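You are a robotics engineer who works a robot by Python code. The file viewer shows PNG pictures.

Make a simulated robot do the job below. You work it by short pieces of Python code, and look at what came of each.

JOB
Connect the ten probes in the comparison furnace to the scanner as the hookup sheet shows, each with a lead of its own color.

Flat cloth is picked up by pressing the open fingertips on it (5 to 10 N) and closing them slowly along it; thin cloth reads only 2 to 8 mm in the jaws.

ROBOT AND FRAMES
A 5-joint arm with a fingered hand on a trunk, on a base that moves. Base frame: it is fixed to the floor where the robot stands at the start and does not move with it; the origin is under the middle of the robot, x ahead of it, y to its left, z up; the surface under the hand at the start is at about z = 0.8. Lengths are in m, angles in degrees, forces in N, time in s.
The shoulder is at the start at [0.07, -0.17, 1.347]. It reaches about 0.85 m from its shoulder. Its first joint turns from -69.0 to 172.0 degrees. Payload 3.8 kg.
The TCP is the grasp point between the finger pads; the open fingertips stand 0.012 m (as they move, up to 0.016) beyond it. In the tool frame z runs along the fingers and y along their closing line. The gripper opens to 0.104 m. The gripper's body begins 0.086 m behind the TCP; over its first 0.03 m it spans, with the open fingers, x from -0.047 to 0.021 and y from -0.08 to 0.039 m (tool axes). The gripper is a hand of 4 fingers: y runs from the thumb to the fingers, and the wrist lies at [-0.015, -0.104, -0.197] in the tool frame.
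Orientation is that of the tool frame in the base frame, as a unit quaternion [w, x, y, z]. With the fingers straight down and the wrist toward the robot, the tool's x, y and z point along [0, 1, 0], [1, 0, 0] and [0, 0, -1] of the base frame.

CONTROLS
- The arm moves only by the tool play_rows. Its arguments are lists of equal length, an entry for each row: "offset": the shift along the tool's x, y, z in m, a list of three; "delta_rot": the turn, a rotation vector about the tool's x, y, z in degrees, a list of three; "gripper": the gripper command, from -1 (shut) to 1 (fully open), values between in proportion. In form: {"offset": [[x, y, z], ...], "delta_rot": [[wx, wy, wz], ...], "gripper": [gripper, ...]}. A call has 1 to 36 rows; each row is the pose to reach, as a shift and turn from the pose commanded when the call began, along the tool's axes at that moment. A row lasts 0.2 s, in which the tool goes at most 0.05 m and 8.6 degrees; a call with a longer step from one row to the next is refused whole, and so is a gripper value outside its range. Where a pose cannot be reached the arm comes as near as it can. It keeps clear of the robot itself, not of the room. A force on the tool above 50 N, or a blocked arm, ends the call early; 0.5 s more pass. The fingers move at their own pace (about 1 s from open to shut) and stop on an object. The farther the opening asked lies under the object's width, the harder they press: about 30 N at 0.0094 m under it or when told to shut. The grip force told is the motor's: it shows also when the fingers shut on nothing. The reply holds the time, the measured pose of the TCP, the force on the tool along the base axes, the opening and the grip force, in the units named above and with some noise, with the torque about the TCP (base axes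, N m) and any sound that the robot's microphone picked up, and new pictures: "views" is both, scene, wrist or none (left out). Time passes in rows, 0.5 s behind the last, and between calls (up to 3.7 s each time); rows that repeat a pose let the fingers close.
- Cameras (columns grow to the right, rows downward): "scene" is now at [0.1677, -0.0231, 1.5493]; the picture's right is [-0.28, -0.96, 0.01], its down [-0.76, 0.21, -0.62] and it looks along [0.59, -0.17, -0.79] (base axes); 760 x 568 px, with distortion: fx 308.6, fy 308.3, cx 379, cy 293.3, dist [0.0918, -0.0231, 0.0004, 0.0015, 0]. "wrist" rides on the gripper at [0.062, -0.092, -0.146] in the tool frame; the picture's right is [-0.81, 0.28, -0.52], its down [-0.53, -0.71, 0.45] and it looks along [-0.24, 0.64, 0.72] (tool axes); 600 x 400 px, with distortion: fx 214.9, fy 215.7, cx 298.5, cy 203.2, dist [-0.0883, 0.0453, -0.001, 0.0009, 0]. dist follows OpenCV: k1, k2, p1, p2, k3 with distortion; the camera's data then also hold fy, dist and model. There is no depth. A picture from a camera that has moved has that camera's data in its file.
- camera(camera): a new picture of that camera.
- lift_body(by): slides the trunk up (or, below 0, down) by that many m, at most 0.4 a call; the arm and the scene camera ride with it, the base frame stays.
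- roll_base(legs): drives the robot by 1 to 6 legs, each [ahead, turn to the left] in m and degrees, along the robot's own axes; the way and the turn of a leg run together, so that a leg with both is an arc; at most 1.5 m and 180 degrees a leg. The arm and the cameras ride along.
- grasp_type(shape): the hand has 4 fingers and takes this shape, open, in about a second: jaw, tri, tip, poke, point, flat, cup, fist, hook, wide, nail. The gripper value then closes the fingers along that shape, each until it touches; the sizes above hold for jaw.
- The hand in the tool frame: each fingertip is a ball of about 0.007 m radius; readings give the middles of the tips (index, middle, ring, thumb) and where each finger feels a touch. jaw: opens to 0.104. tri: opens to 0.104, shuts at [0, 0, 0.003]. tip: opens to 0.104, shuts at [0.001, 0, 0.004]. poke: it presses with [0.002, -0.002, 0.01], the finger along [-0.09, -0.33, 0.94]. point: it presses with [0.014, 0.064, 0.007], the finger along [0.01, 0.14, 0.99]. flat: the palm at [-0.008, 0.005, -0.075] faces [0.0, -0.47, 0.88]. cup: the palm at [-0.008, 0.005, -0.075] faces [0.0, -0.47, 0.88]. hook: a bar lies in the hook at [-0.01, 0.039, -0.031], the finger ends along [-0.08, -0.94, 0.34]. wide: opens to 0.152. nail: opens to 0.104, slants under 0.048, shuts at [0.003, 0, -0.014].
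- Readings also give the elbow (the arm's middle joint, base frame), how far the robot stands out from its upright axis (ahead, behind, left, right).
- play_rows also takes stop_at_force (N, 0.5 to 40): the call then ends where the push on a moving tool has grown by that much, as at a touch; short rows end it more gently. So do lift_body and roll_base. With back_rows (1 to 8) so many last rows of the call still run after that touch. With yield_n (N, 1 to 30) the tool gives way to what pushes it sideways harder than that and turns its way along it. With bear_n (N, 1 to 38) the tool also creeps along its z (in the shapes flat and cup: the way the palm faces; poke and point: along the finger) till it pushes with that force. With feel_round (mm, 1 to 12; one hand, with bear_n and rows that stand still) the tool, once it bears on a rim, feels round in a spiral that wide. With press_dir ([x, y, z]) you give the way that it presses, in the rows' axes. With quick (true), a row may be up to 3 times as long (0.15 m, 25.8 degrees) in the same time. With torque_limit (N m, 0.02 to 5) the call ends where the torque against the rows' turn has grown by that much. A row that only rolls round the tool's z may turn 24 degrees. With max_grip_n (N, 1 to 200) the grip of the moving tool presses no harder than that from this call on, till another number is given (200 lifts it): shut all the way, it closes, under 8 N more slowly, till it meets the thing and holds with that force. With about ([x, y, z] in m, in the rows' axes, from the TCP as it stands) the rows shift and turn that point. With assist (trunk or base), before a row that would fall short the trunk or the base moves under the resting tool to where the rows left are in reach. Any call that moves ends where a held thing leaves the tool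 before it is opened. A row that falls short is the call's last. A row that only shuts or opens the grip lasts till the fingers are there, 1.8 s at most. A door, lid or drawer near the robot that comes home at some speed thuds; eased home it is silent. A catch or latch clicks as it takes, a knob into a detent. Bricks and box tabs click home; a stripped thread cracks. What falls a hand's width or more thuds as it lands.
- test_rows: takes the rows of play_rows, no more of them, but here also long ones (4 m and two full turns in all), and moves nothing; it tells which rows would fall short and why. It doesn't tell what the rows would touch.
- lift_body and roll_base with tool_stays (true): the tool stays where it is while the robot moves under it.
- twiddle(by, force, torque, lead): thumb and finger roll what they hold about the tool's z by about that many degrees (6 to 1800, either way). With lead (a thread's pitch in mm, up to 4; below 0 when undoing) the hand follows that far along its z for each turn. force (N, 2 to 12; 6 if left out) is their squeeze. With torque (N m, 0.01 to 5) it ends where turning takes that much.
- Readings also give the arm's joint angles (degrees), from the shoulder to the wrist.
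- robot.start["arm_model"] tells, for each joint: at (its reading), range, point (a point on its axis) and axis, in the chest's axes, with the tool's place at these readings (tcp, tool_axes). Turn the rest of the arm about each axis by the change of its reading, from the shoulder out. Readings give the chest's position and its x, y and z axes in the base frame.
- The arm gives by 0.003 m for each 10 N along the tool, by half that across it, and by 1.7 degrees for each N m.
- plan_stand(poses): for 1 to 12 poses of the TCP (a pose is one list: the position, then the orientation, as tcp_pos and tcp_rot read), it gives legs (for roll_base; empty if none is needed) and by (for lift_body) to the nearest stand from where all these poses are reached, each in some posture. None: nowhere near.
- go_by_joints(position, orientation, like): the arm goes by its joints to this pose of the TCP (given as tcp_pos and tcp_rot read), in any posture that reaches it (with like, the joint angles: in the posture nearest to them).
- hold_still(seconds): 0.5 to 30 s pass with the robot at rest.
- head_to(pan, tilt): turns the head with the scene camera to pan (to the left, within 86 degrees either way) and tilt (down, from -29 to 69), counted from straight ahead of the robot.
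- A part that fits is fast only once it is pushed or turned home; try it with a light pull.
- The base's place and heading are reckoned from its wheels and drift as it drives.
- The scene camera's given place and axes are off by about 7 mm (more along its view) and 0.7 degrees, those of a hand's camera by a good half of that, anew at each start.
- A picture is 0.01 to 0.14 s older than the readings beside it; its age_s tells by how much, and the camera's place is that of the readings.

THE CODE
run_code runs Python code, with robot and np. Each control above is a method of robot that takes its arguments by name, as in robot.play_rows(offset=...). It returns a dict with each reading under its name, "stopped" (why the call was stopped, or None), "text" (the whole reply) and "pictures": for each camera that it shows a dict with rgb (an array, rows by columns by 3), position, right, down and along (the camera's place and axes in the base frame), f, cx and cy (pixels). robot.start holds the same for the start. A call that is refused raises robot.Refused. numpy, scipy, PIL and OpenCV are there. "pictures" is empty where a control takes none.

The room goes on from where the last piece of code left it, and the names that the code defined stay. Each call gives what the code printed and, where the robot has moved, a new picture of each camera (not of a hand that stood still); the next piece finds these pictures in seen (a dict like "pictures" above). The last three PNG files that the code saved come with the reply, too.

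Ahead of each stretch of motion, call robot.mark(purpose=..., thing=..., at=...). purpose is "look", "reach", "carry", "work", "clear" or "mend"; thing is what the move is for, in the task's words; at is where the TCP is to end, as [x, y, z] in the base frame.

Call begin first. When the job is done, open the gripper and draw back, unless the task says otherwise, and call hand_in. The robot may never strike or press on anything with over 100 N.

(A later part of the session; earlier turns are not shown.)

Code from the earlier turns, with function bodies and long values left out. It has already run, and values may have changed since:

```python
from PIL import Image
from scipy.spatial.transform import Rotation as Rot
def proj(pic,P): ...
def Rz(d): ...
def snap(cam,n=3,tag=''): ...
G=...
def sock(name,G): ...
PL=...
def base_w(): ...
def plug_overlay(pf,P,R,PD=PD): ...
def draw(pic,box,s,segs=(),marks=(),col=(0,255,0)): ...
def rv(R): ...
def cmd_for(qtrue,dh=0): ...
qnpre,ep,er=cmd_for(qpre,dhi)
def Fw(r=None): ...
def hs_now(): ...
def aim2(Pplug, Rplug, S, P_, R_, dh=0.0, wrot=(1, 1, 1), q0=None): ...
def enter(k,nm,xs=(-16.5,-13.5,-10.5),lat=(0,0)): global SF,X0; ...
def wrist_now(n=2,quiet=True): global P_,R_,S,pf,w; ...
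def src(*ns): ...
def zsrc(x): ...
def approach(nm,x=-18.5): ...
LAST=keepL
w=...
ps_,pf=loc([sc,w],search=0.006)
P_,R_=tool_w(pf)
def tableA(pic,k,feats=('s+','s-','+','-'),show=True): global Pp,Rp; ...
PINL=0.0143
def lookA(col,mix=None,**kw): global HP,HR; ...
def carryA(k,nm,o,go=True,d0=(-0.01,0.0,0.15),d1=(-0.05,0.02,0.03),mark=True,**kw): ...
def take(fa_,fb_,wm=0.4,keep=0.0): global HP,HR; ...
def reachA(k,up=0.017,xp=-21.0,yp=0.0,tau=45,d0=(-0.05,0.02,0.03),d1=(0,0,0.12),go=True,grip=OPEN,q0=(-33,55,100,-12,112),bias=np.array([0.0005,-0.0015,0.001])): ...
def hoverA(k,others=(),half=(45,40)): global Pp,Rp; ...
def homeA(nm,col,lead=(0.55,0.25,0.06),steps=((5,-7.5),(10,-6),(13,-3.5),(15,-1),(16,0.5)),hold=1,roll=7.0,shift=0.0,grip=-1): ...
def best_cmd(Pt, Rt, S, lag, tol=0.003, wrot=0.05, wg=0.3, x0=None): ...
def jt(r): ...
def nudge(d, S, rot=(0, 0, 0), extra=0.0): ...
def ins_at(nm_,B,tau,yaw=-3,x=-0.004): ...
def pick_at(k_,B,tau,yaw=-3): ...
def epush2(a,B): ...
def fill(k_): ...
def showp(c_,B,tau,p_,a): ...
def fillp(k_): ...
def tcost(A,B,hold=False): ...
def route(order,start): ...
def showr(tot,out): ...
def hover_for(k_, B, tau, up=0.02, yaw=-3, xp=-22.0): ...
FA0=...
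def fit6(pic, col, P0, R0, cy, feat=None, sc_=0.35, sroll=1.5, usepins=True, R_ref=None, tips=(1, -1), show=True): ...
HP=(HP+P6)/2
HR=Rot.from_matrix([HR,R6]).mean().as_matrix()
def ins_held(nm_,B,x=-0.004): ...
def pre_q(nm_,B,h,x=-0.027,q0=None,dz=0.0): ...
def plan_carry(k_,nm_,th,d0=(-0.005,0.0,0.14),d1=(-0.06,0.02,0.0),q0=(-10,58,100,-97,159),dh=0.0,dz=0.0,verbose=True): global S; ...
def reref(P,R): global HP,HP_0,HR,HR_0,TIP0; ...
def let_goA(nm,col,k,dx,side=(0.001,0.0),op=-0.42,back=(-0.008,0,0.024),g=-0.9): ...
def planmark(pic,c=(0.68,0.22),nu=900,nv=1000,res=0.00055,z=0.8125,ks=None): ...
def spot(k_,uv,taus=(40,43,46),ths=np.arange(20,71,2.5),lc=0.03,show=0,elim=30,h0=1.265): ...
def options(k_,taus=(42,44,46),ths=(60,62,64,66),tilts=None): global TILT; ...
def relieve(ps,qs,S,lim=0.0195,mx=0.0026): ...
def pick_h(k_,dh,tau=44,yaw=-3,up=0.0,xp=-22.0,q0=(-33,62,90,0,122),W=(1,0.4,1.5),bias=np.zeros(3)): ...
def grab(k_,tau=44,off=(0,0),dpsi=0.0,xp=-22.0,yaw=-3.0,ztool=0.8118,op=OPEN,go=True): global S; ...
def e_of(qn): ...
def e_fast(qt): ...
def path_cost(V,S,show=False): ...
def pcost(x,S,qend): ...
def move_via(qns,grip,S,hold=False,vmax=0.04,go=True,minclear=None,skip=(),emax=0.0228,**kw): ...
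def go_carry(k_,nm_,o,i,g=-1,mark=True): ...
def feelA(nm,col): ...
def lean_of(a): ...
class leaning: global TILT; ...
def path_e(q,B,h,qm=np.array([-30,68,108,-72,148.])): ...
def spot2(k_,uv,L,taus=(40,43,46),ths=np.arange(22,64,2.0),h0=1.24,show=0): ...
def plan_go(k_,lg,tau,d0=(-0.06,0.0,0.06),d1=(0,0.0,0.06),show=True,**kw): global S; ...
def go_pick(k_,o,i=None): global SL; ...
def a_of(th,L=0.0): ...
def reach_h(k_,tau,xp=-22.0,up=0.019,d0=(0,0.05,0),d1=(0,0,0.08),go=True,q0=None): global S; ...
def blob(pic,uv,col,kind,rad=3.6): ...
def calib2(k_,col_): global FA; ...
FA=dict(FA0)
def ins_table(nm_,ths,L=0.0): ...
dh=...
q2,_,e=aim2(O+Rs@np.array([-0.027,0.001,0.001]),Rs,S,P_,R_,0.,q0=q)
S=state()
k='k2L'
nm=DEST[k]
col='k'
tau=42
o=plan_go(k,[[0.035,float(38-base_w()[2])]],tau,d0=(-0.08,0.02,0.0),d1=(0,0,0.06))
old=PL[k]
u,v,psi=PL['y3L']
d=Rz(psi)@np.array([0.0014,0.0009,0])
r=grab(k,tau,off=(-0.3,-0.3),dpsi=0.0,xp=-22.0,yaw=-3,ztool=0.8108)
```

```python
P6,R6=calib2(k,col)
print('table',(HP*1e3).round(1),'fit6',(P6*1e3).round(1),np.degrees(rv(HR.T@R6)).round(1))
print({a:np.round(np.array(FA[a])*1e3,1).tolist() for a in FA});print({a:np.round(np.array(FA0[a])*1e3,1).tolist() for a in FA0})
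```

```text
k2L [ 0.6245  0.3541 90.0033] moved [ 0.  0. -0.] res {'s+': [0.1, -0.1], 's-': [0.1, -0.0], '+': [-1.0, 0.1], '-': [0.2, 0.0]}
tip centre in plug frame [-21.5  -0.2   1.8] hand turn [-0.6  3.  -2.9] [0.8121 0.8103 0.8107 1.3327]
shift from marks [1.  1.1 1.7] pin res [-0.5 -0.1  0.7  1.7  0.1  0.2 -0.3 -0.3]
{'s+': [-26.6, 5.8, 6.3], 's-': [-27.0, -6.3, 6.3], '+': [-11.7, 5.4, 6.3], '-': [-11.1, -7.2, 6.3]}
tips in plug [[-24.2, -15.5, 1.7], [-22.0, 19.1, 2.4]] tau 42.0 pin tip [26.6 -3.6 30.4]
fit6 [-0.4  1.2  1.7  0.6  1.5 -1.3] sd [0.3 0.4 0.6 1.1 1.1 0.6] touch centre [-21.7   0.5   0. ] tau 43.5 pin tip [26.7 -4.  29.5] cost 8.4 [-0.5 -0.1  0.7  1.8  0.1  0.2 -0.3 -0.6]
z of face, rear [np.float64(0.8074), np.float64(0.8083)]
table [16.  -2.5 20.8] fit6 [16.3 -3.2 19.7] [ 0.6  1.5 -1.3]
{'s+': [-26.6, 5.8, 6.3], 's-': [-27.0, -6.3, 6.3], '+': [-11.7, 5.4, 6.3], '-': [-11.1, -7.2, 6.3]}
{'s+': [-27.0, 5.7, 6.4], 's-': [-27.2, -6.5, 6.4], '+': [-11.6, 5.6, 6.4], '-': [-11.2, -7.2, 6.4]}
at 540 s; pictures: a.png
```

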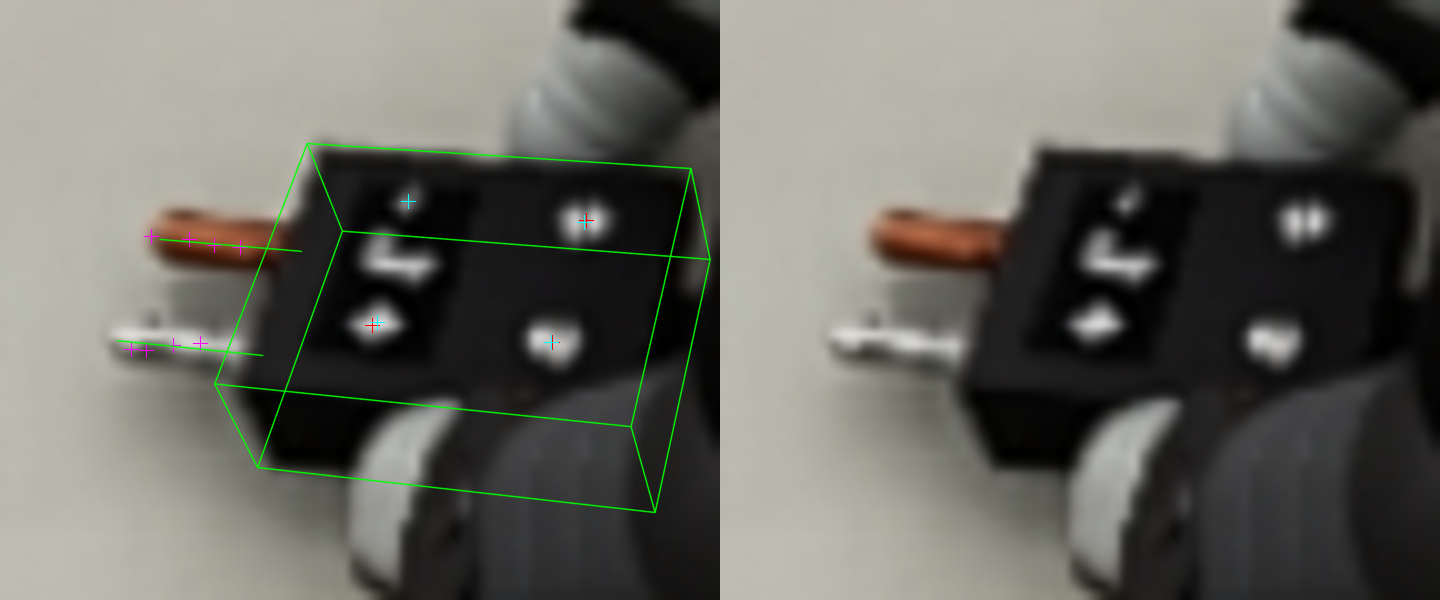

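```python
reref(0.4*HP+0.6*P6,Rot.from_matrix([HR,R6]).mean([0.5,0.5]).as_matrix())
ins_table(nm,(38,40,42,44,45,46))
```

```text
38.0 (a 0.49): h 1.203 e 7/11 m 19
40.0 (a 0.42): h 1.242 e 5/12 m 23
42.0 (a 0.36): h 1.273 e 4/12 m 23
44.0 (a 0.29): h 1.300 e 4/13 m 19
45.0 (a 0.26): h 1.313 e 4/15 m 17
46.0 (a 0.23): h 1.324 e 7/19 m 15 
now 1.329
at 540 s; pictures: none, as the robot has not moved
```

```python
with leaning(a_of(45.8)):
    oo=pre_q(nm,(base_w()[0],base_w()[1],45.8),hs_now(),-0.027,(-6,55,82,-84,153),0.0);print(oo['q'].round(),oo['err'].round(1),oo['ep'])
o=plan_carry(k,nm,45.8,d0=(0.0,0.0,0.13),d1=(-0.07,0.02,0.0),q0=(-6,55,82,-84,153))
```

```text
[-11.  56.  85. -85. 160.] [-0.3 -0.2 -0.1] 0.004182788878544123
pre q [-12.  56.  83. -83. 162.] e 9 [-1.2 -0.9 -0.3] min sv 0.058
0 [-37.  51.  96.  -6. 105.] now [0.623 0.369 0.814] psi 92 [('table', 7, 16, 0)] | swing [('table', 7, 16, 0)] | after [0.625 0.442 0.814] [('table', 7, 16, 0)] e 17
1 [-40.  57. 102. -14. 109.] now [0.626 0.366 0.83 ] psi 91 [('table', 22, 16, 0)] | swing [('table', 22, 16, 0)] | after [0.629 0.44  0.83 ] [('table', 22, 16, 0)] e 16
2 [-41.  62. 106. -22. 113.] now [0.631 0.36  0.842] psi 90 [('table', 33, 16, 0)] | swing [('table', 33, 16, 0)] | after [0.635 0.435 0.842] [('table', 33, 16, 0)] e 15
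3 [-42.  65. 109. -30. 116.] now [0.641 0.349 0.85 ] psi 87 [('table', 41, 16, 0)] | swing [('table', 41, 16, 0)] | after [0.646 0.425 0.85 ] [('table', 41, 16, 0)] e 15
4 [-43.  68. 111. -38. 120.] now [0.654 0.334 0.858] psi 81 [('table', 48, 16, 0)] | swing [('table', 48, 16, 0)] | after [0.661 0.412 0.858] [('table', 48, 16, 0)] e 15
5 [-42.  69. 112. -45. 123.] now [0.671 0.313 0.865] psi 74 [('table', 55, 16, 0)] | swing [('table', 55, 16, 0)] | after [0.681 0.394 0.865] [('table', 55, 16, 0)] e 16
6 [-42.  69. 112. -52. 126.] now [0.686 0.289 0.873] psi 67 [('table', 63, 15, 0)] | swing [('table', 63, 15, 0)] | after [0.699 0.371 0.873] [('table', 63, 15, 0)] e 16
7 [-41.  69. 111. -58. 129.] now [0.7   0.261 0.882] psi 59 [('table', 72, 15, 0)] | swing [('table', 72, 15, 0)] | after [0.716 0.346 0.882] [('table', 72, 15, 0)] e 14
8 [-39.  69. 109. -63. 132.] now [0.707 0.23  0.887] psi 52 [('table', 76, 15, 0)] | swing [('plugF', 74, 0, 3)] | after [0.727 0.316 0.887] [('plugF', 74, 0, 0)] e 8
9 [-37.  68. 107. -67. 135.] now [0.718 0.205 0.89 ] psi 44 [('plugG', 76, 16, 0)] | swing [('plugF', 61, 16, 3)] | after [0.742 0.292 0.89 ] [('plugF', 61, 16, 0)] e 5
10 [-35.  67. 105. -71. 138.] now [0.732 0.182 0.895] psi 35 [('plugG', 67, 16, 0)] | swing [('plugF', 46, 16, 3)] | after [0.759 0.272 0.895] [('plugF', 46, 16, 0)] e 3
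11 [-32.  66. 102. -74. 141.] now [0.745 0.16  0.898] psi 28 [('plugH', 58, 16, 0)] | swing [('plugF', 41, 16, 3)] | after [0.775 0.252 0.898] [('plugF', 41, 16, 0)] e 1
12 [-29.  64.  98. -76. 144.] now [0.757 0.14  0.901] psi 21 [('plugH', 53, 16, 0)] | swing [('plugF', 40, 15, 3)] | after [0.79  0.234 0.901] [('plugF', 40, 15, 0)] e 1
13 [-26.  62.  94. -78. 146.] now [0.77  0.122 0.903] psi 15 [('plugL', 48, 16, 0)] | swing [('plugG', 42, 15, 2)] | after [0.804 0.218 0.903] [('plugG', 42, 15, 0)] e 3
14 [-22.  61.  90. -79. 149.] now [0.782 0.107 0.904] psi 9 [('plugE', 45, 16, 0)] | swing [('plugD', 28, 16, 2)] | after [0.818 0.204 0.904] [('plugD', 40, 0, 0)] e 5
15 [-17.  59.  86. -79. 152.] now [0.795 0.095 0.905] psi 3 [('plugE', 32, 16, 0)] | swing [('plugD', 10, 16, 2)] | after [0.833 0.194 0.905] [('plugD', 26, 0, 0)] e 6
16 [-13.  57.  81. -79. 154.] now [0.808 0.085 0.905] psi -3 [('plugE', 19, 15, 0)] | swing [('plugD', -4, 16, 2)] | after [0.847 0.186 0.905] [('plugD', 14, 0, 0)] e 7
17 [ -9.  56.  78. -79. 156.] now [0.817 0.08  0.905] psi -7 [('plugE', 9, 15, 0)] | swing [('plugD', -6, 16, 2)] | after [0.856 0.183 0.905] [('plugD', 6, 0, 0)] e 8
18 [ -8.  55.  77. -79. 157.] now [0.82  0.079 0.905] psi -8 [('plugE', 6, 15, 0)] | swing [('plugD', -6, 16, 2)] | after [0.86  0.181 0.905] [('plugD', 4, 0, 0)] e 9
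at 540 s; pictures: scene, wrist
```

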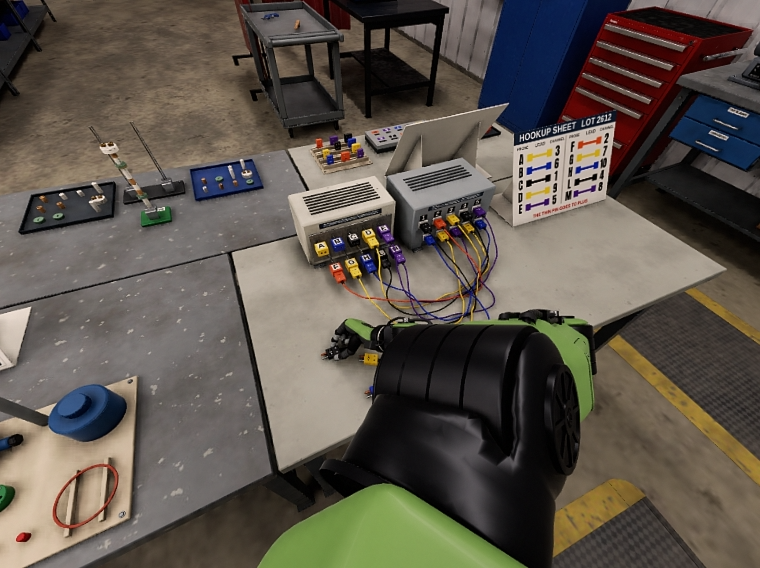

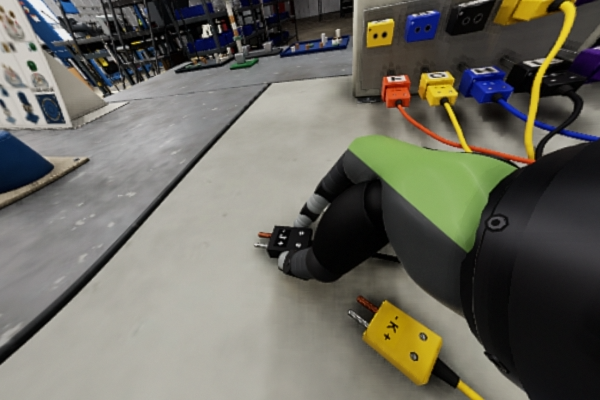

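```python
FA=dict(FA)
ok=go_carry(k,nm,o,10);print(ok,base_w(),LAST.get('touch'),LAST['finger_force'],Fw())
```

```text
path rows 12 offset [17, 16, 15, 15, 15, 16, 16, 14, 8, 5, 3, 3] min ratio 0.25 min sv 0.057 centres [-0.4, 0.4, -0.4] clear [('plugG', 67, 16, 11), ('plugH', 67, 16, 11), ('plugF', 84, 16, 9)] 
t 543.3 F [-0.2  0.1  0.4] now [-0.2  0.1  0.4] T [-0.01, -0.03, 0.03] tilt [1.16 0.7 ] w 0.0174 13.1 [-41.1  72.  110.3 -74.3 145.7] []
[[0.0003, 0.0106, 0.0039], None, None, [0.0022, -0.0144, 0.0026]] [0.0, 0.0149, 0.0044] [0.0021, -0.0207, 0.0022]
drove [[0.0, 7.761]] None tilt [1.72 0.38] F [ 0.3 -0.1  0.1]
loc ['A,******', 'A,B,'] rms 0.12 pe [[0.0, -0.1, 0.2, 0.0, -0.0, -0.0], [-0.0, 0.1, 0.8, -0.0, -0.0, -0.0]] base [ 0.08   0.422 45.869]
tool [0.7444 0.2551 0.908 ] model-seen [-2.2 -0.9  1.5] hs 1.329 base off wheels [-0.001 -0.001  0.231]
frame offsets [[0.4, -2.2, 0.1], [4.1, 0.1, 1.3]]
True [ 0.0799  0.4218 45.8687] [[-0.0001, 0.0115, 0.0041], None, None, [0.0021, -0.0138, 0.0026]] 13.5 [ 0.3 -0.1  0.1]
at 545 s; pictures: scene, wrist, b.png
```

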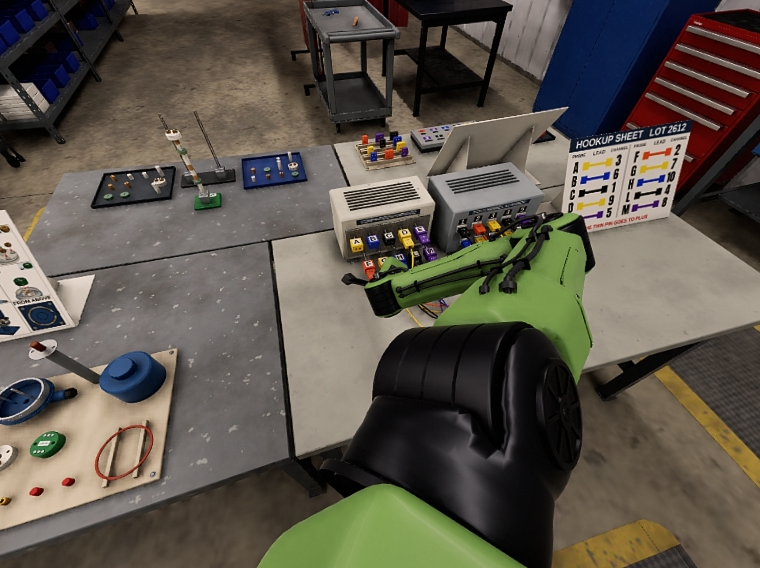

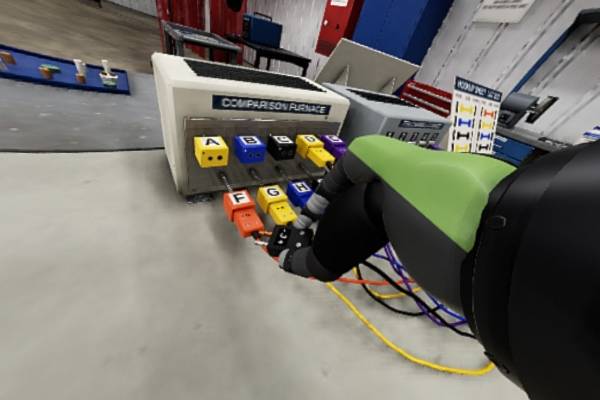

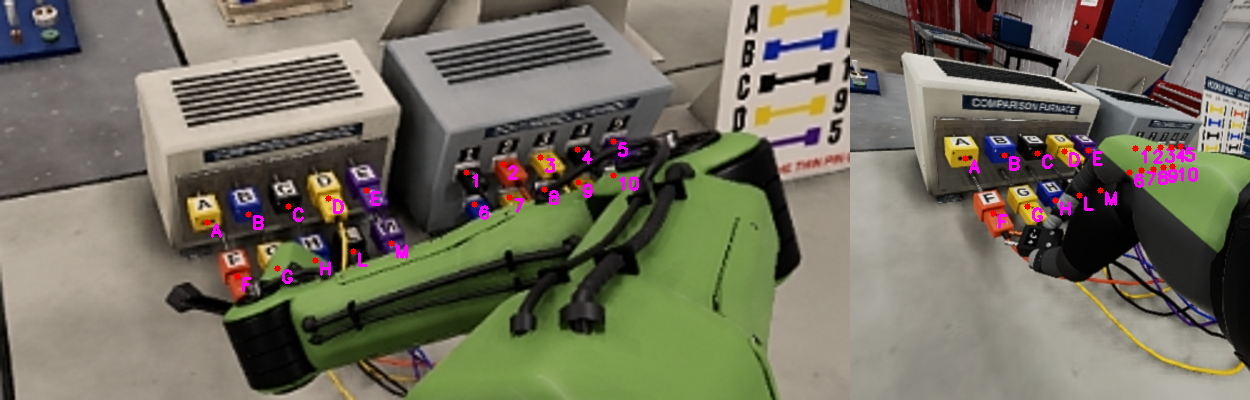

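```python
O,Rs=sock(nm,G)
T=LAST['touch'];cy=(np.array(T[0])+T[3])/2
P6,R6=fit6(w,col,HP,HR,cy,feat=FA,show=True);Image.open('a.png').save('c.png')
print('old',(HP*1e3).round(1),'fit6',(P6*1e3).round(1),np.degrees(rv(HR.T@R6)).round(1))
fa_,fb_=lookA(col)
q2,dh,er=aim2(O+Rs[:,0]*-0.006,Rs,S,P_,R_,None,(-8,55,80,-82,157));print(q2.round(),dh,er.round(1),cmd_for(q2,0)[1])
q2,dh,er=aim2(O+Rs[:,0]*-0.006,Rs,S,P_,R_,0.0,(-8,55,80,-82,157));print(q2.round(),dh,er.round(1),cmd_for(q2,0)[1])
```

```text
fit6 [-0.1 -0.6 -0.1  0.4 -2.4 -2.3] sd [0.3 0.4 0.6 1.1 1.  0.7] touch centre [-22.5   0.4   2.1] tau 40.4 pin tip [27.7 -1.8 28.8] cost 7.8 [-0.6 -0.5 -0.6  0.7  0.3 -0.1 -0.  -0. ]
old [16.2 -2.9 20.1] fit6 [16.8 -1.4 19.5] [ 0.4 -2.4 -2.3]
heldA: change [-0.8 -0.1  0.2  0.6 -2.4  0.1] tau 40.3 pin tip [28.  -3.8 27.7] res {'s+': [-0.2, 0.0], 's-': [0.1, 0.0], '+': [0.2, 0.2], '-': [-0.1, -0.2]} 
heldA +pins: change [-0.7 -0.2  0.1 -0.2 -2.6 -1.5] tau 40.2 pin tip [28.1 -2.6 27.7] res {'s+': [-0.5, 0.1], 's-': [0.2, 0.1], '+': [0.1, -0.2], '-': [0.1, -0.6]} [-0.6 -0.5 -0.6  0.8  0.2 -0.2 -0.2  0.2]
  old pin tips [-117.8   96.9  -15.9] deg [-18.4  16.3  44.8]
  marks pin tips [-117.9   97.5  -13.5] deg [-15.2  14.9  44.2]
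  pins pin tips [-116.9   96.8  -13.2] deg [-16.1  14.1  42.8]
F [ 0.3 -0.1  0.1] [[-0.0001, 0.0115, 0.0041], None, None, [0.0021, -0.0138, 0.0026]] 13.5
Traceback (most recent call last):
  File "code529", line 6, in <module>
    q2,dh,er=aim2(O+Rs[:,0]*-0.006,Rs,S,P_,R_,None,(-8,55,80,-82,157));print(q2.round(),dh,er.round(1),cmd_for(q2,0)[1])
             ~~~~^^^^^^^^^^^^^^^^^^^^^^^^^^^^^^^^^^^^^^^^^^^^^^^^^^^^^
  File "code104", line 9, in aim2
    s=least_squares(f,np.r_[qm if q0 is None else q0,0.],x_scale=[1]*5+[0.01],xtol=1e-12,ftol=1e-14,gtol=1e-14)
  File "code104", line 8, in f
    return np.r_[P+Rb.T@R@(HP+HR[:,0]*LEADX)-Pt-Rplug[:,0]*LEADX,0.02*np.array(wrot)*rv(R@Rt.T)]
                                                                 ~~~~~~~~~~~~~~~~~~~^~~~~~~~~~~
ValueError: operands could not be broadcast together with shapes (5,) (3,)
at 545 s; pictures: c.png, a.png
```

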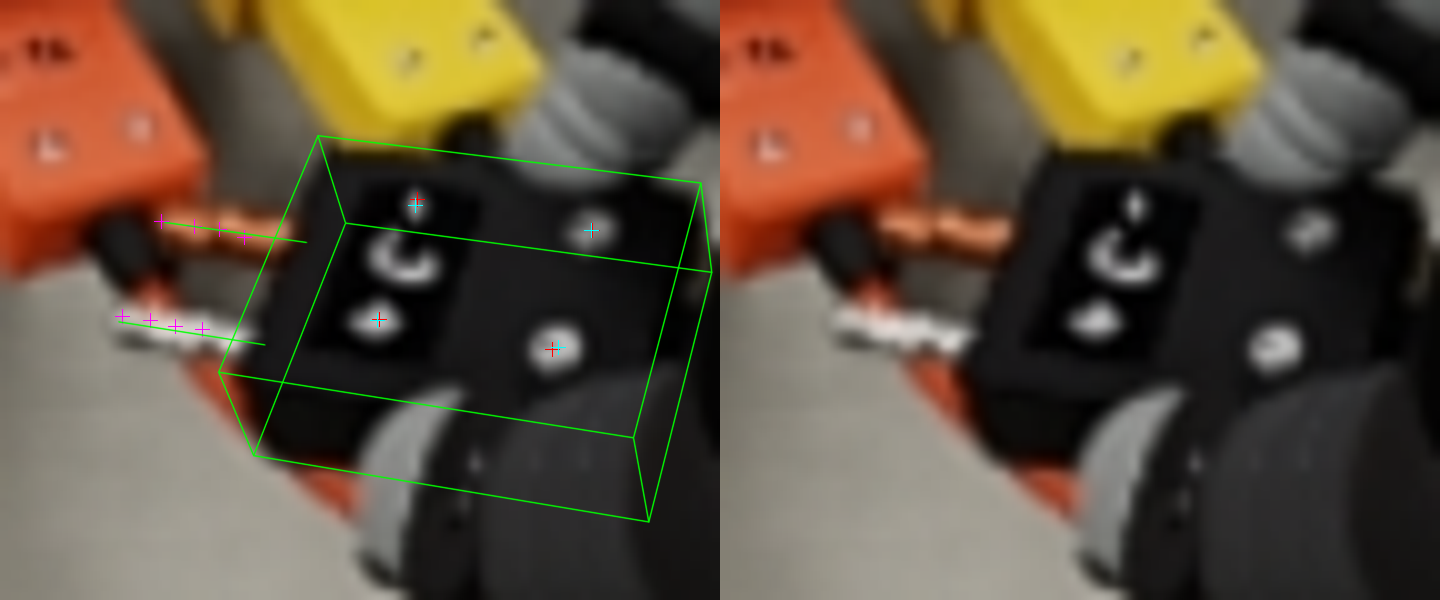

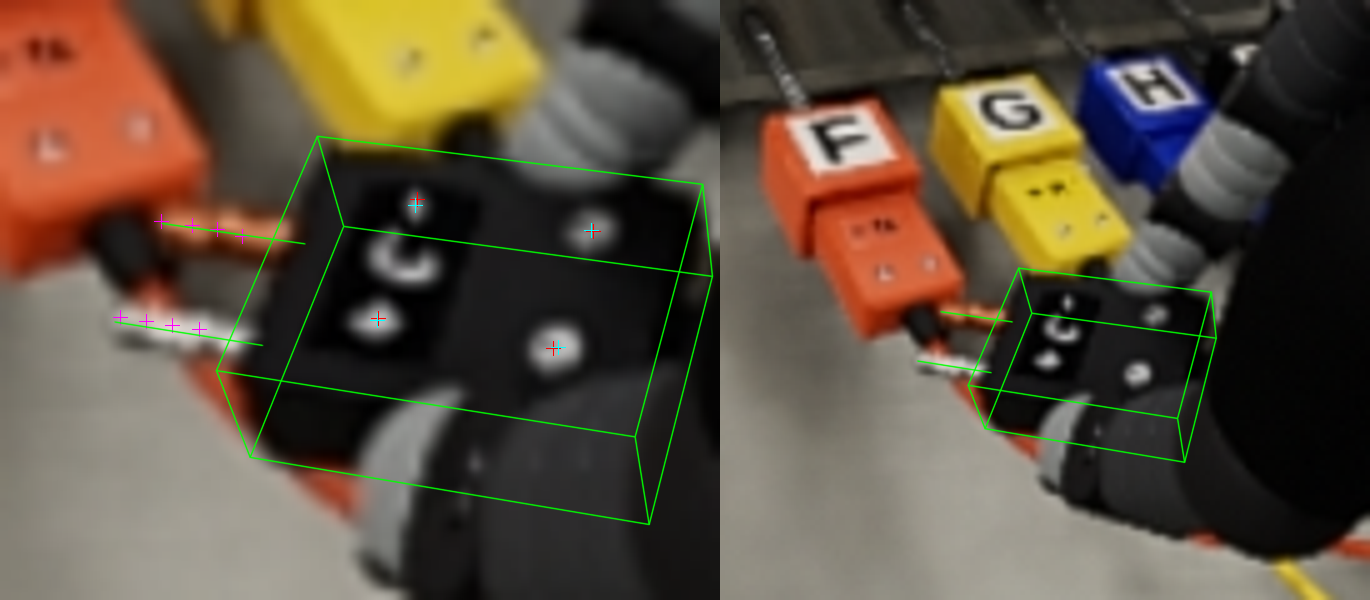

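```python
reref((P6+fb_[0]+fa_[0])/3,Rot.from_matrix([R6,fb_[1],fa_[1]]).mean().as_matrix())
q0=(-8,55,80,-82,157)
for dh_ in (None,0.0):
    q2,dh,er=aim2(O+Rs[:,0]*-0.006,Rs,S,P_,R_,dh_,q0=q0);print(q2.round(),round(dh,3),er.round(1),cmd_for(q2,0)[1])
q2,dh,er=aim2(O+np.array([-0.029,0.003,0.0]),Rs,S,P_,R_,0.0,q0=q0);print(q2.round(),round(dh,3),er.round(1),cmd_for(q2,0)[1])
r=carryA(k,nm,dict(qn=cmd_for(q2,0)[0],dh=0,lg=None),False,d0=(0.04,-0.05,0.01),d1=(-0.07,0.005,0.0),mark=False)
```

```text
[ -7.  56.  80. -83. 154.] 0.001 [0. 0. 0.] 0.008783914900541234
[ -7.  56.  80. -83. 154.] 0.0 [-0.1 -0.1 -0. ] 0.008629663742770945
[-11.  56.  86. -87. 158.] 0.0 [-0.8 -0.6 -0.2] 0.0054464235737621105
min sv 0.102 table [90. 93. 96. 97. 97.] 97 e max 5
[-34.  66. 103. -72. 139.] [0.766 0.261 0.9  ] psi 39 pitch -18 roll -10 e 5 ratio 0.45
[-31.  65. 101. -75. 141.] [0.778 0.243 0.903] psi 33 pitch -16 roll -11 e 3 ratio 0.42
[-28.  63.  98. -78. 143.] [0.787 0.228 0.905] psi 26 pitch -13 roll -11 e 2 ratio 0.41
[-25.  61.  95. -80. 145.] [0.795 0.215 0.906] psi 21 pitch -11 roll -11 e 1 ratio 0.40
[-21.  59.  92. -82. 147.] [0.805 0.206 0.906] psi 15 pitch -8 roll -9 e 0 ratio 0.40
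[-17.  58.  88. -83. 149.] [0.817 0.198 0.906] psi 10 pitch -5 roll -7 e 1 ratio 0.40
[-12.  56.  83. -82. 151.] [0.835 0.191 0.906] psi 4 pitch -2 roll -4 e 3 ratio 0.40
[ -8.  55.  79. -81. 152.] [0.85  0.187 0.907] psi 1 pitch -0 roll -2 e 5 ratio 0.41
[ -6.  55.  77. -80. 153.] [0.857 0.185 0.907] psi -0 pitch 1 roll -1 e 5 ratio 0.41
path rows 9 offset [5, 3, 2, 1, 0, 1, 3, 5, 5] min ratio 0.40 min sv 0.099  clear [('plugD', 8, 0, 8), ('probeC', 16, 15, 8), ('probeB', 30, 15, 8)] 
NOT RUN
at 545 s; pictures: scene, wrist
```

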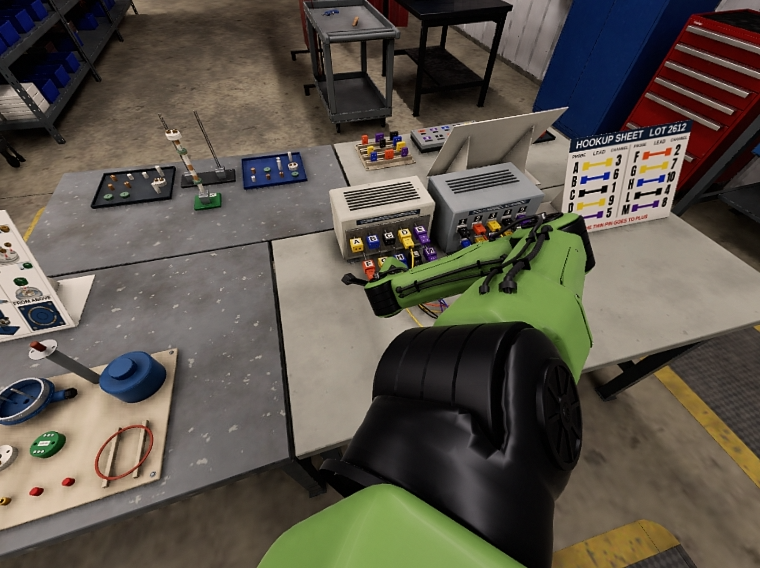

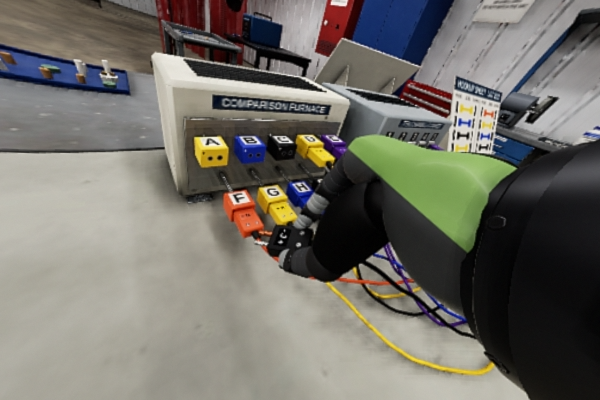

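```python
q2,dh,er=aim2(O+np.array([-0.029,0.004,0.0]),Rs,S,P_,R_,0.0,q0=q0)
r=carryA(k,nm,dict(qn=cmd_for(q2,0)[0],dh=0,lg=None),True,d0=(0.04,-0.05,0.01),d1=(-0.07,0.005,0.0),mark=False)
wrist_now(3,False)
T=LAST['touch'];cy=(np.array(T[0])+T[3])/2
P6,R6=fit6(w,col,HP,HR,cy,feat=FA,show=False)
fa_,fb_=lookA(col)
print('fit6 pin tips',((P_+R_@(P6+R6[:,0]*PINL)-O)*1e3).round(1),np.degrees(rv(R_@R6@Rs.T)).round(1))
```

```text
min sv 0.102 table [90. 93. 96. 97. 97.] 97 e max 5
path rows 9 offset [5, 4, 2, 1, 0, 1, 3, 5, 5] min ratio 0.40 min sv 0.099  clear [('plugD', 9, 0, 8), ('probeC', 16, 15, 8), ('probeB', 29, 15, 8)] 
t 546.9 F [-0.3 -0.1 -0.9] now [-0.3 -0.1 -0.9] T [0.01, -0.04, -0.03] tilt [1.71 0.36] w 0.0179 13.2 [-11.7  56.1  86.6 -86.4 157.7] []
loc ['A,B,'] rms 0.11 pe [[0.0, 0.1, -0.4, 0.0, 0.0, -0.0]] base [ 0.08   0.422 45.875]
loc ['A,B,'] rms 0.10 pe [[-0.0, 0.1, -0.4, 0.0, 0.0, -0.0]] base [ 0.08   0.422 45.87 ]
fit6 [-0.  -0.9 -1.4 -1.1 -0.6  2.4] sd [0.2 0.4 0.5 1.2 0.9 0.6] touch centre [-22.4   0.4   2.6] tau 39.6 pin tip [27.2 -3.4 28.7] cost 3.1 [ 0.  -0.1 -0.3 -0.2 -0.  -0.2 -0.2  0.5]
heldA: change [ 0.1  0.  -0.3  0.2  1.   1.4] tau 41.3 pin tip [26.5 -3.6 29.1] res {'s+': [-0.1, 0.1], 's-': [0.1, -0.1], '+': [-0.1, 0.0], '-': [0.1, -0.0]} 
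heldA +pins: change [ 0.2  0.  -0.3 -0.  -0.2  1. ] tau 40.1 pin tip [27.1 -3.3 28.6] res {'s+': [-0.1, 0.2], 's-': [0.2, 0.0], '+': [-0.2, -0.2], '-': [0.2, -0.3]} [ 0.  -0.1 -0.3 -0.4  0.1 -0.2 -0.1  0.4]
  old pin tips [-18.2   7.6   0.2] deg [-0.3 -0.7  0.4]
  marks pin tips [-18.6   8.4  -1.5] deg [-2.   0.3  2.9]
  pins pin tips [-18.4   8.1  -0.8] deg [-2.2 -0.9  2.5]
F [-0.3 -0.1 -0.9] [[0.0, 0.0116, 0.0039], None, None, [0.0013, -0.0132, 0.0029]] 13.2
fit6 pin tips [-18.3   8.2  -0.8] [-1.4 -1.4  2.8]
at 547 s; pictures: scene, wrist, a.png
```

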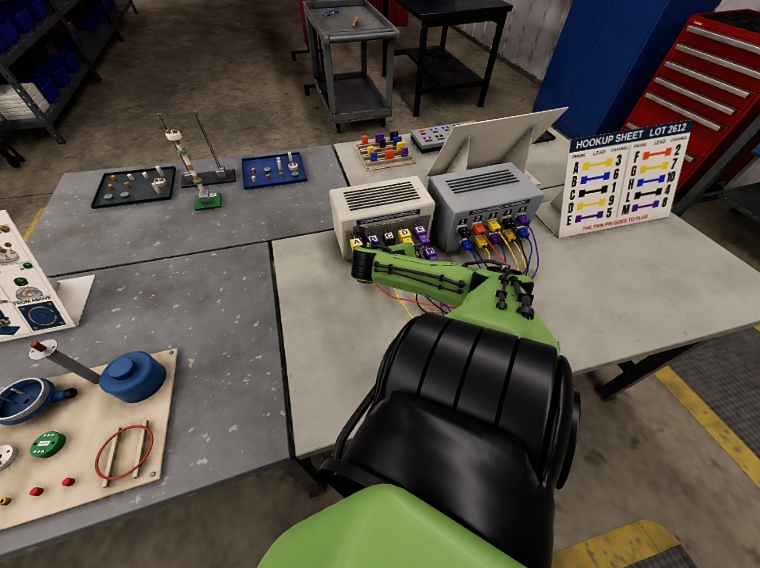

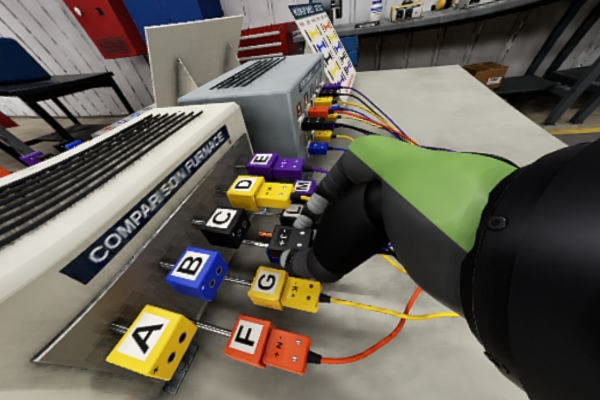

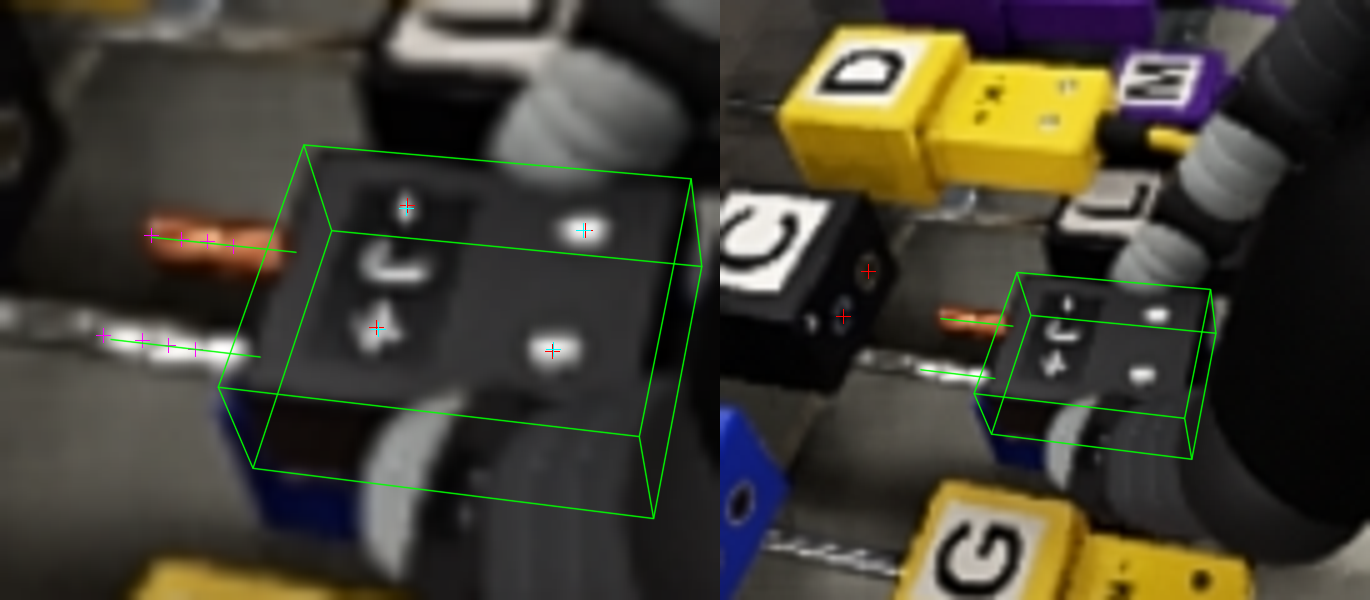

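```python
reref((P6+fb_[0]+fa_[0])/3,Rot.from_matrix([R6,fb_[1],fa_[1]]).mean().as_matrix())
r=approach(nm,x=-19.0)
wrist_now(3,False)
T=LAST['touch'];cy=(np.array(T[0])+T[3])/2
P6,R6=fit6(w,col,HP,HR,cy,feat=FA,show=False)
fa_,fb_=lookA(col)
print('fit6 pin tips',((P_+R_@(P6+R6[:,0]*PINL)-O)*1e3).round(1),np.degrees(rv(R_@R6@Rs.T)).round(1))
```

```text
turn left [-1.2 -0.7 -0.4] [-1.  -0.6 -0.3] e 7 
t 548.0 F [-0.8 -0.4 -0.6] now [-0.8 -0.4 -0.6] T [0.01, -0.02, -0.01] tilt [1.71 0.34] w 0.0178 13.1 [ -7.   55.1  81.7 -86.2 156.1] []
loc ['A,B,'] rms 0.09 pe [[0.0, 0.5, -1.6, 0.0, 0.0, -0.0]] base [ 0.08   0.423 45.85 ]
fit6 [-0.3  0.4  0.6 -0.3  0.3 -0. ] sd [0.3 0.4 0.6 1.  1.  0.7] touch centre [-22.6   0.5   1.7] tau 40.6 pin tip [26.9 -3.8 28.3] cost 4.0 [-0.1 -0.1 -0.3 -0.1 -0.1 -0.  -0.3  0.8]
heldA: change [-0.  0. -0. -0.  0.  0.] tau 40.3 pin tip [27.  -3.4 28.8] res {'s+': [-0.3, 0.1], 's-': [0.1, 0.0], '+': [-0.3, -0.2], '-': [0.1, -0.2]} 
heldA +pins: change [ 0.  0. -0. -0.  0.  0.] tau 40.3 pin tip [27.  -3.4 28.8] res {'s+': [-0.3, 0.1], 's-': [0.1, 0.0], '+': [-0.3, -0.2], '-': [0.1, -0.2]} [ 0.   0.  -0.2  0.  -0.  -0.  -0.2  0.9]
  old pin tips [-3.7  0.2 -0.2] deg [-1.  -0.7 -0.4]
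  marks pin tips [-3.7  0.2 -0.2] deg [-1.  -0.7 -0.4]
  pins pin tips [-3.7  0.2 -0.2] deg [-1.  -0.7 -0.4]
F [-0.8 -0.4 -0.6] [[0.0003, 0.0113, 0.0039], None, None, [0.0, -0.014, 0.0021]] 13.1
fit6 pin tips [-4.   0.6  0.1] [-1.2 -0.4 -0.4]
at 548 s; pictures: scene, wrist, a.png
```

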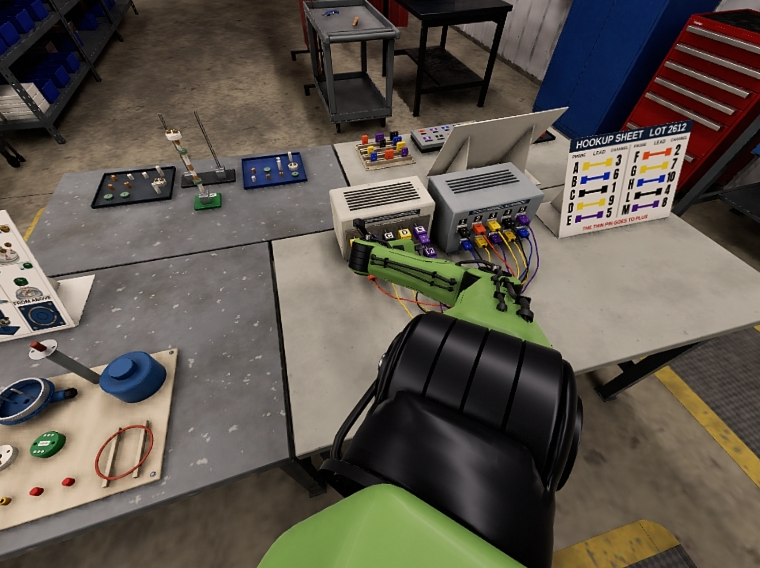

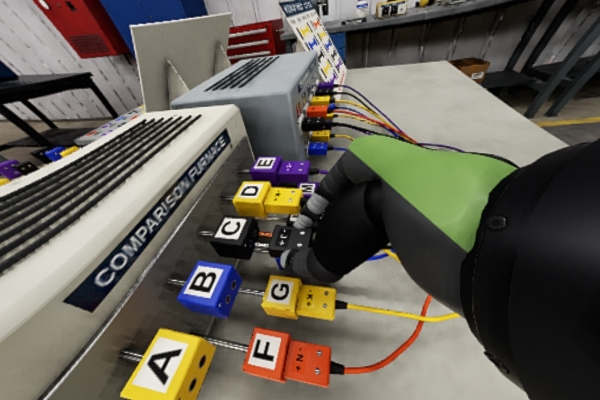

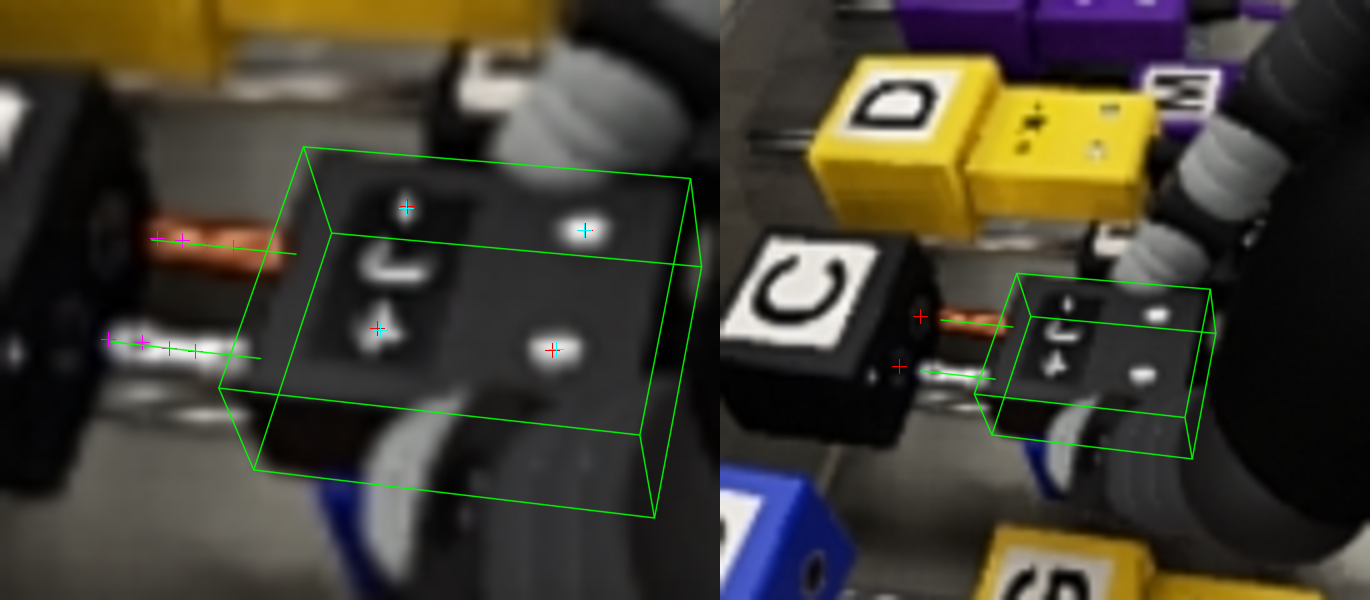

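```python
def gam(pic,g=0.5):
    p=dict(pic);p['rgb']=(255*(np.clip(pic['rgb'],0,255)/255.)**g).astype(np.uint8);return p
w8=snap('wrist',6);p8=dict(pf,rgb=w8['rgb'])
holes=proj(pf,O+np.array([[0,s_*G['hs']/2,0] for s_ in (1,-1)]));print(holes)
OB,_=sock('B',G);hb=proj(pf,OB+np.array([[0,s_*G['hs']/2,0] for s_ in (1,-1)]))
box=(222,215,282,265)
Image.fromarray(np.hstack([draw(gam(p8),box,12,plug_overlay(pf,P_+R_@HP,R_@HR),[(holes,(255,0,0))]),draw(gam(p8),box,12,[])])).save('a.png')
Image.fromarray(draw(gam(p8,0.7),(180,265,260,385),6,[],[(hb,(255,0,0)),(proj(pf,sock('A',G)[0]+np.array([[0,s_*G['hs']/2,0] for s_ in (1,-1)])),(255,0,0))])).save('b.png')
print(zsrc(w))
```

```text
[[250.4938 242.8333]
 [254.6172 232.8495]]
[0.9122 0.9112 0.9102 1.3325]
at 548 s; pictures: a.png, b.png
```

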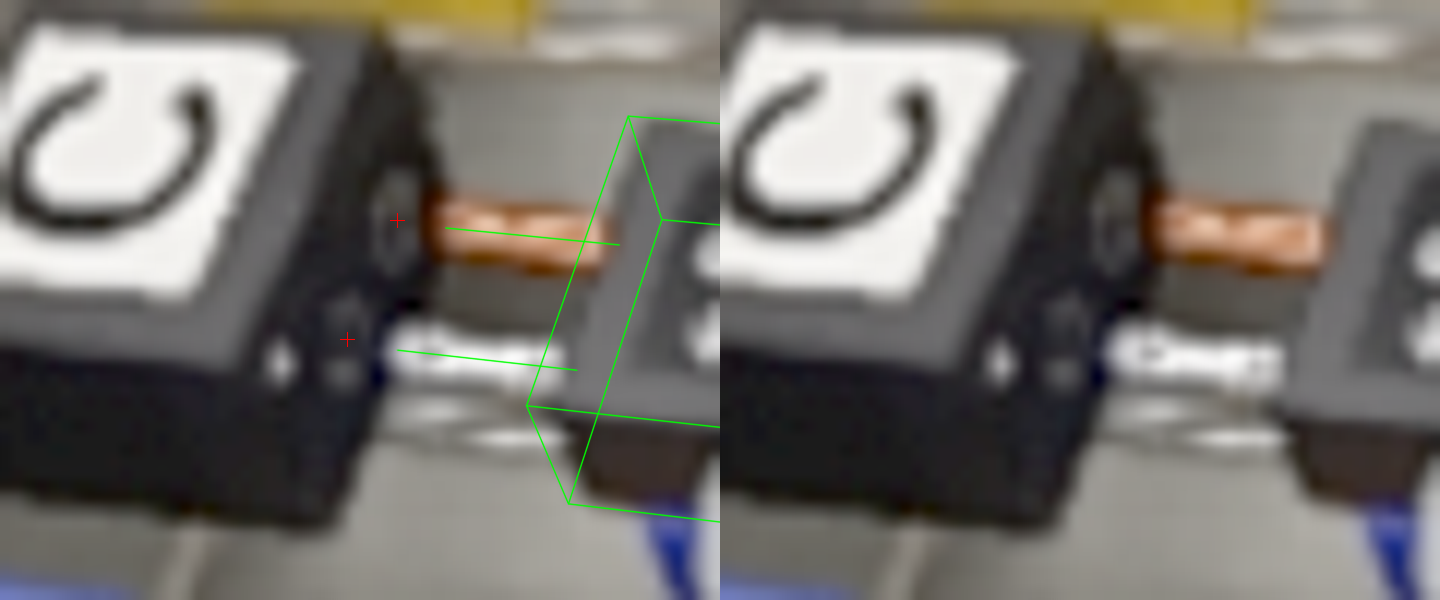

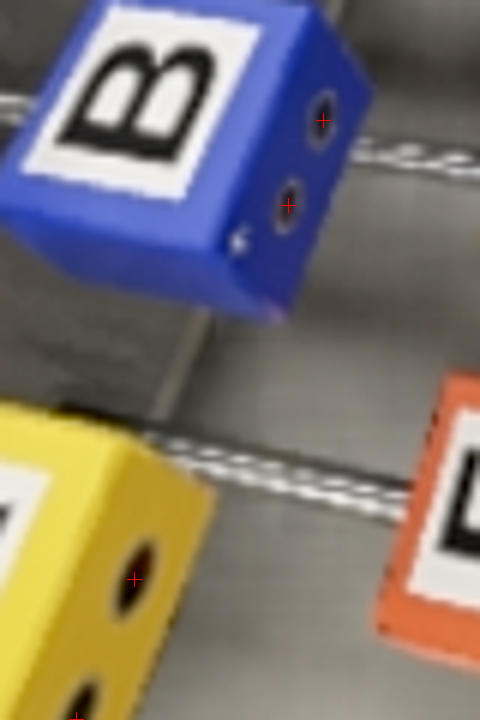

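```python
reref((P6+2*HP)/3,Rot.from_matrix([R6,HR,HR]).mean().as_matrix())
ok=enter(k,nm,xs=(-16.2,-13.3,-10.3))
print(ok)
fa_,fb_=lookA(col,tips=())
```

```text
turn left [-1.  -0.6 -0.3] [-0.7 -0.4 -0.3] e 8 
t 549.1 F [-1.1  0.8  1.1] now [-1.1  0.8  1.1] T [0.01, -0.01, 0.04] tilt [1.69 0.35] w 0.0179 13.7 [ -5.9  55.   79.9 -85.  155. ] []
face [-12.6  -1.6   0.7] F [-1.1  0.8  1.1]
False
heldA: change [ 0. -0. -0.  0.  0.  0.] tau 40.4 pin tip [27.  -3.5 28.6] res {'s+': [-0.6, -0.0], 's-': [0.0, -0.1], '+': [-0.2, -0.4], '-': [0.2, -0.7]} 
heldA +pins: change [ 0. -0. -0.  0.  0.  0.] tau 40.4 pin tip [27.  -3.5 28.6] res {'s+': [-0.6, -0.0], 's-': [0.0, -0.1], '+': [-0.2, -0.4], '-': [0.2, -0.7]} 
  old pin tips [ 1.7 -1.7  0.8] deg [-1.  -0.4 -0.3]
  marks pin tips [ 1.7 -1.7  0.8] deg [-1.  -0.4 -0.3]
  pins pin tips [ 1.7 -1.7  0.8] deg [-1.  -0.4 -0.3]
F [-1.1  0.8  1.1] [[0.0004, 0.0103, 0.0043], None, None, [0.0, -0.0138, 0.0033]] 13.7
at 549 s; pictures: scene, wrist, a.png
```

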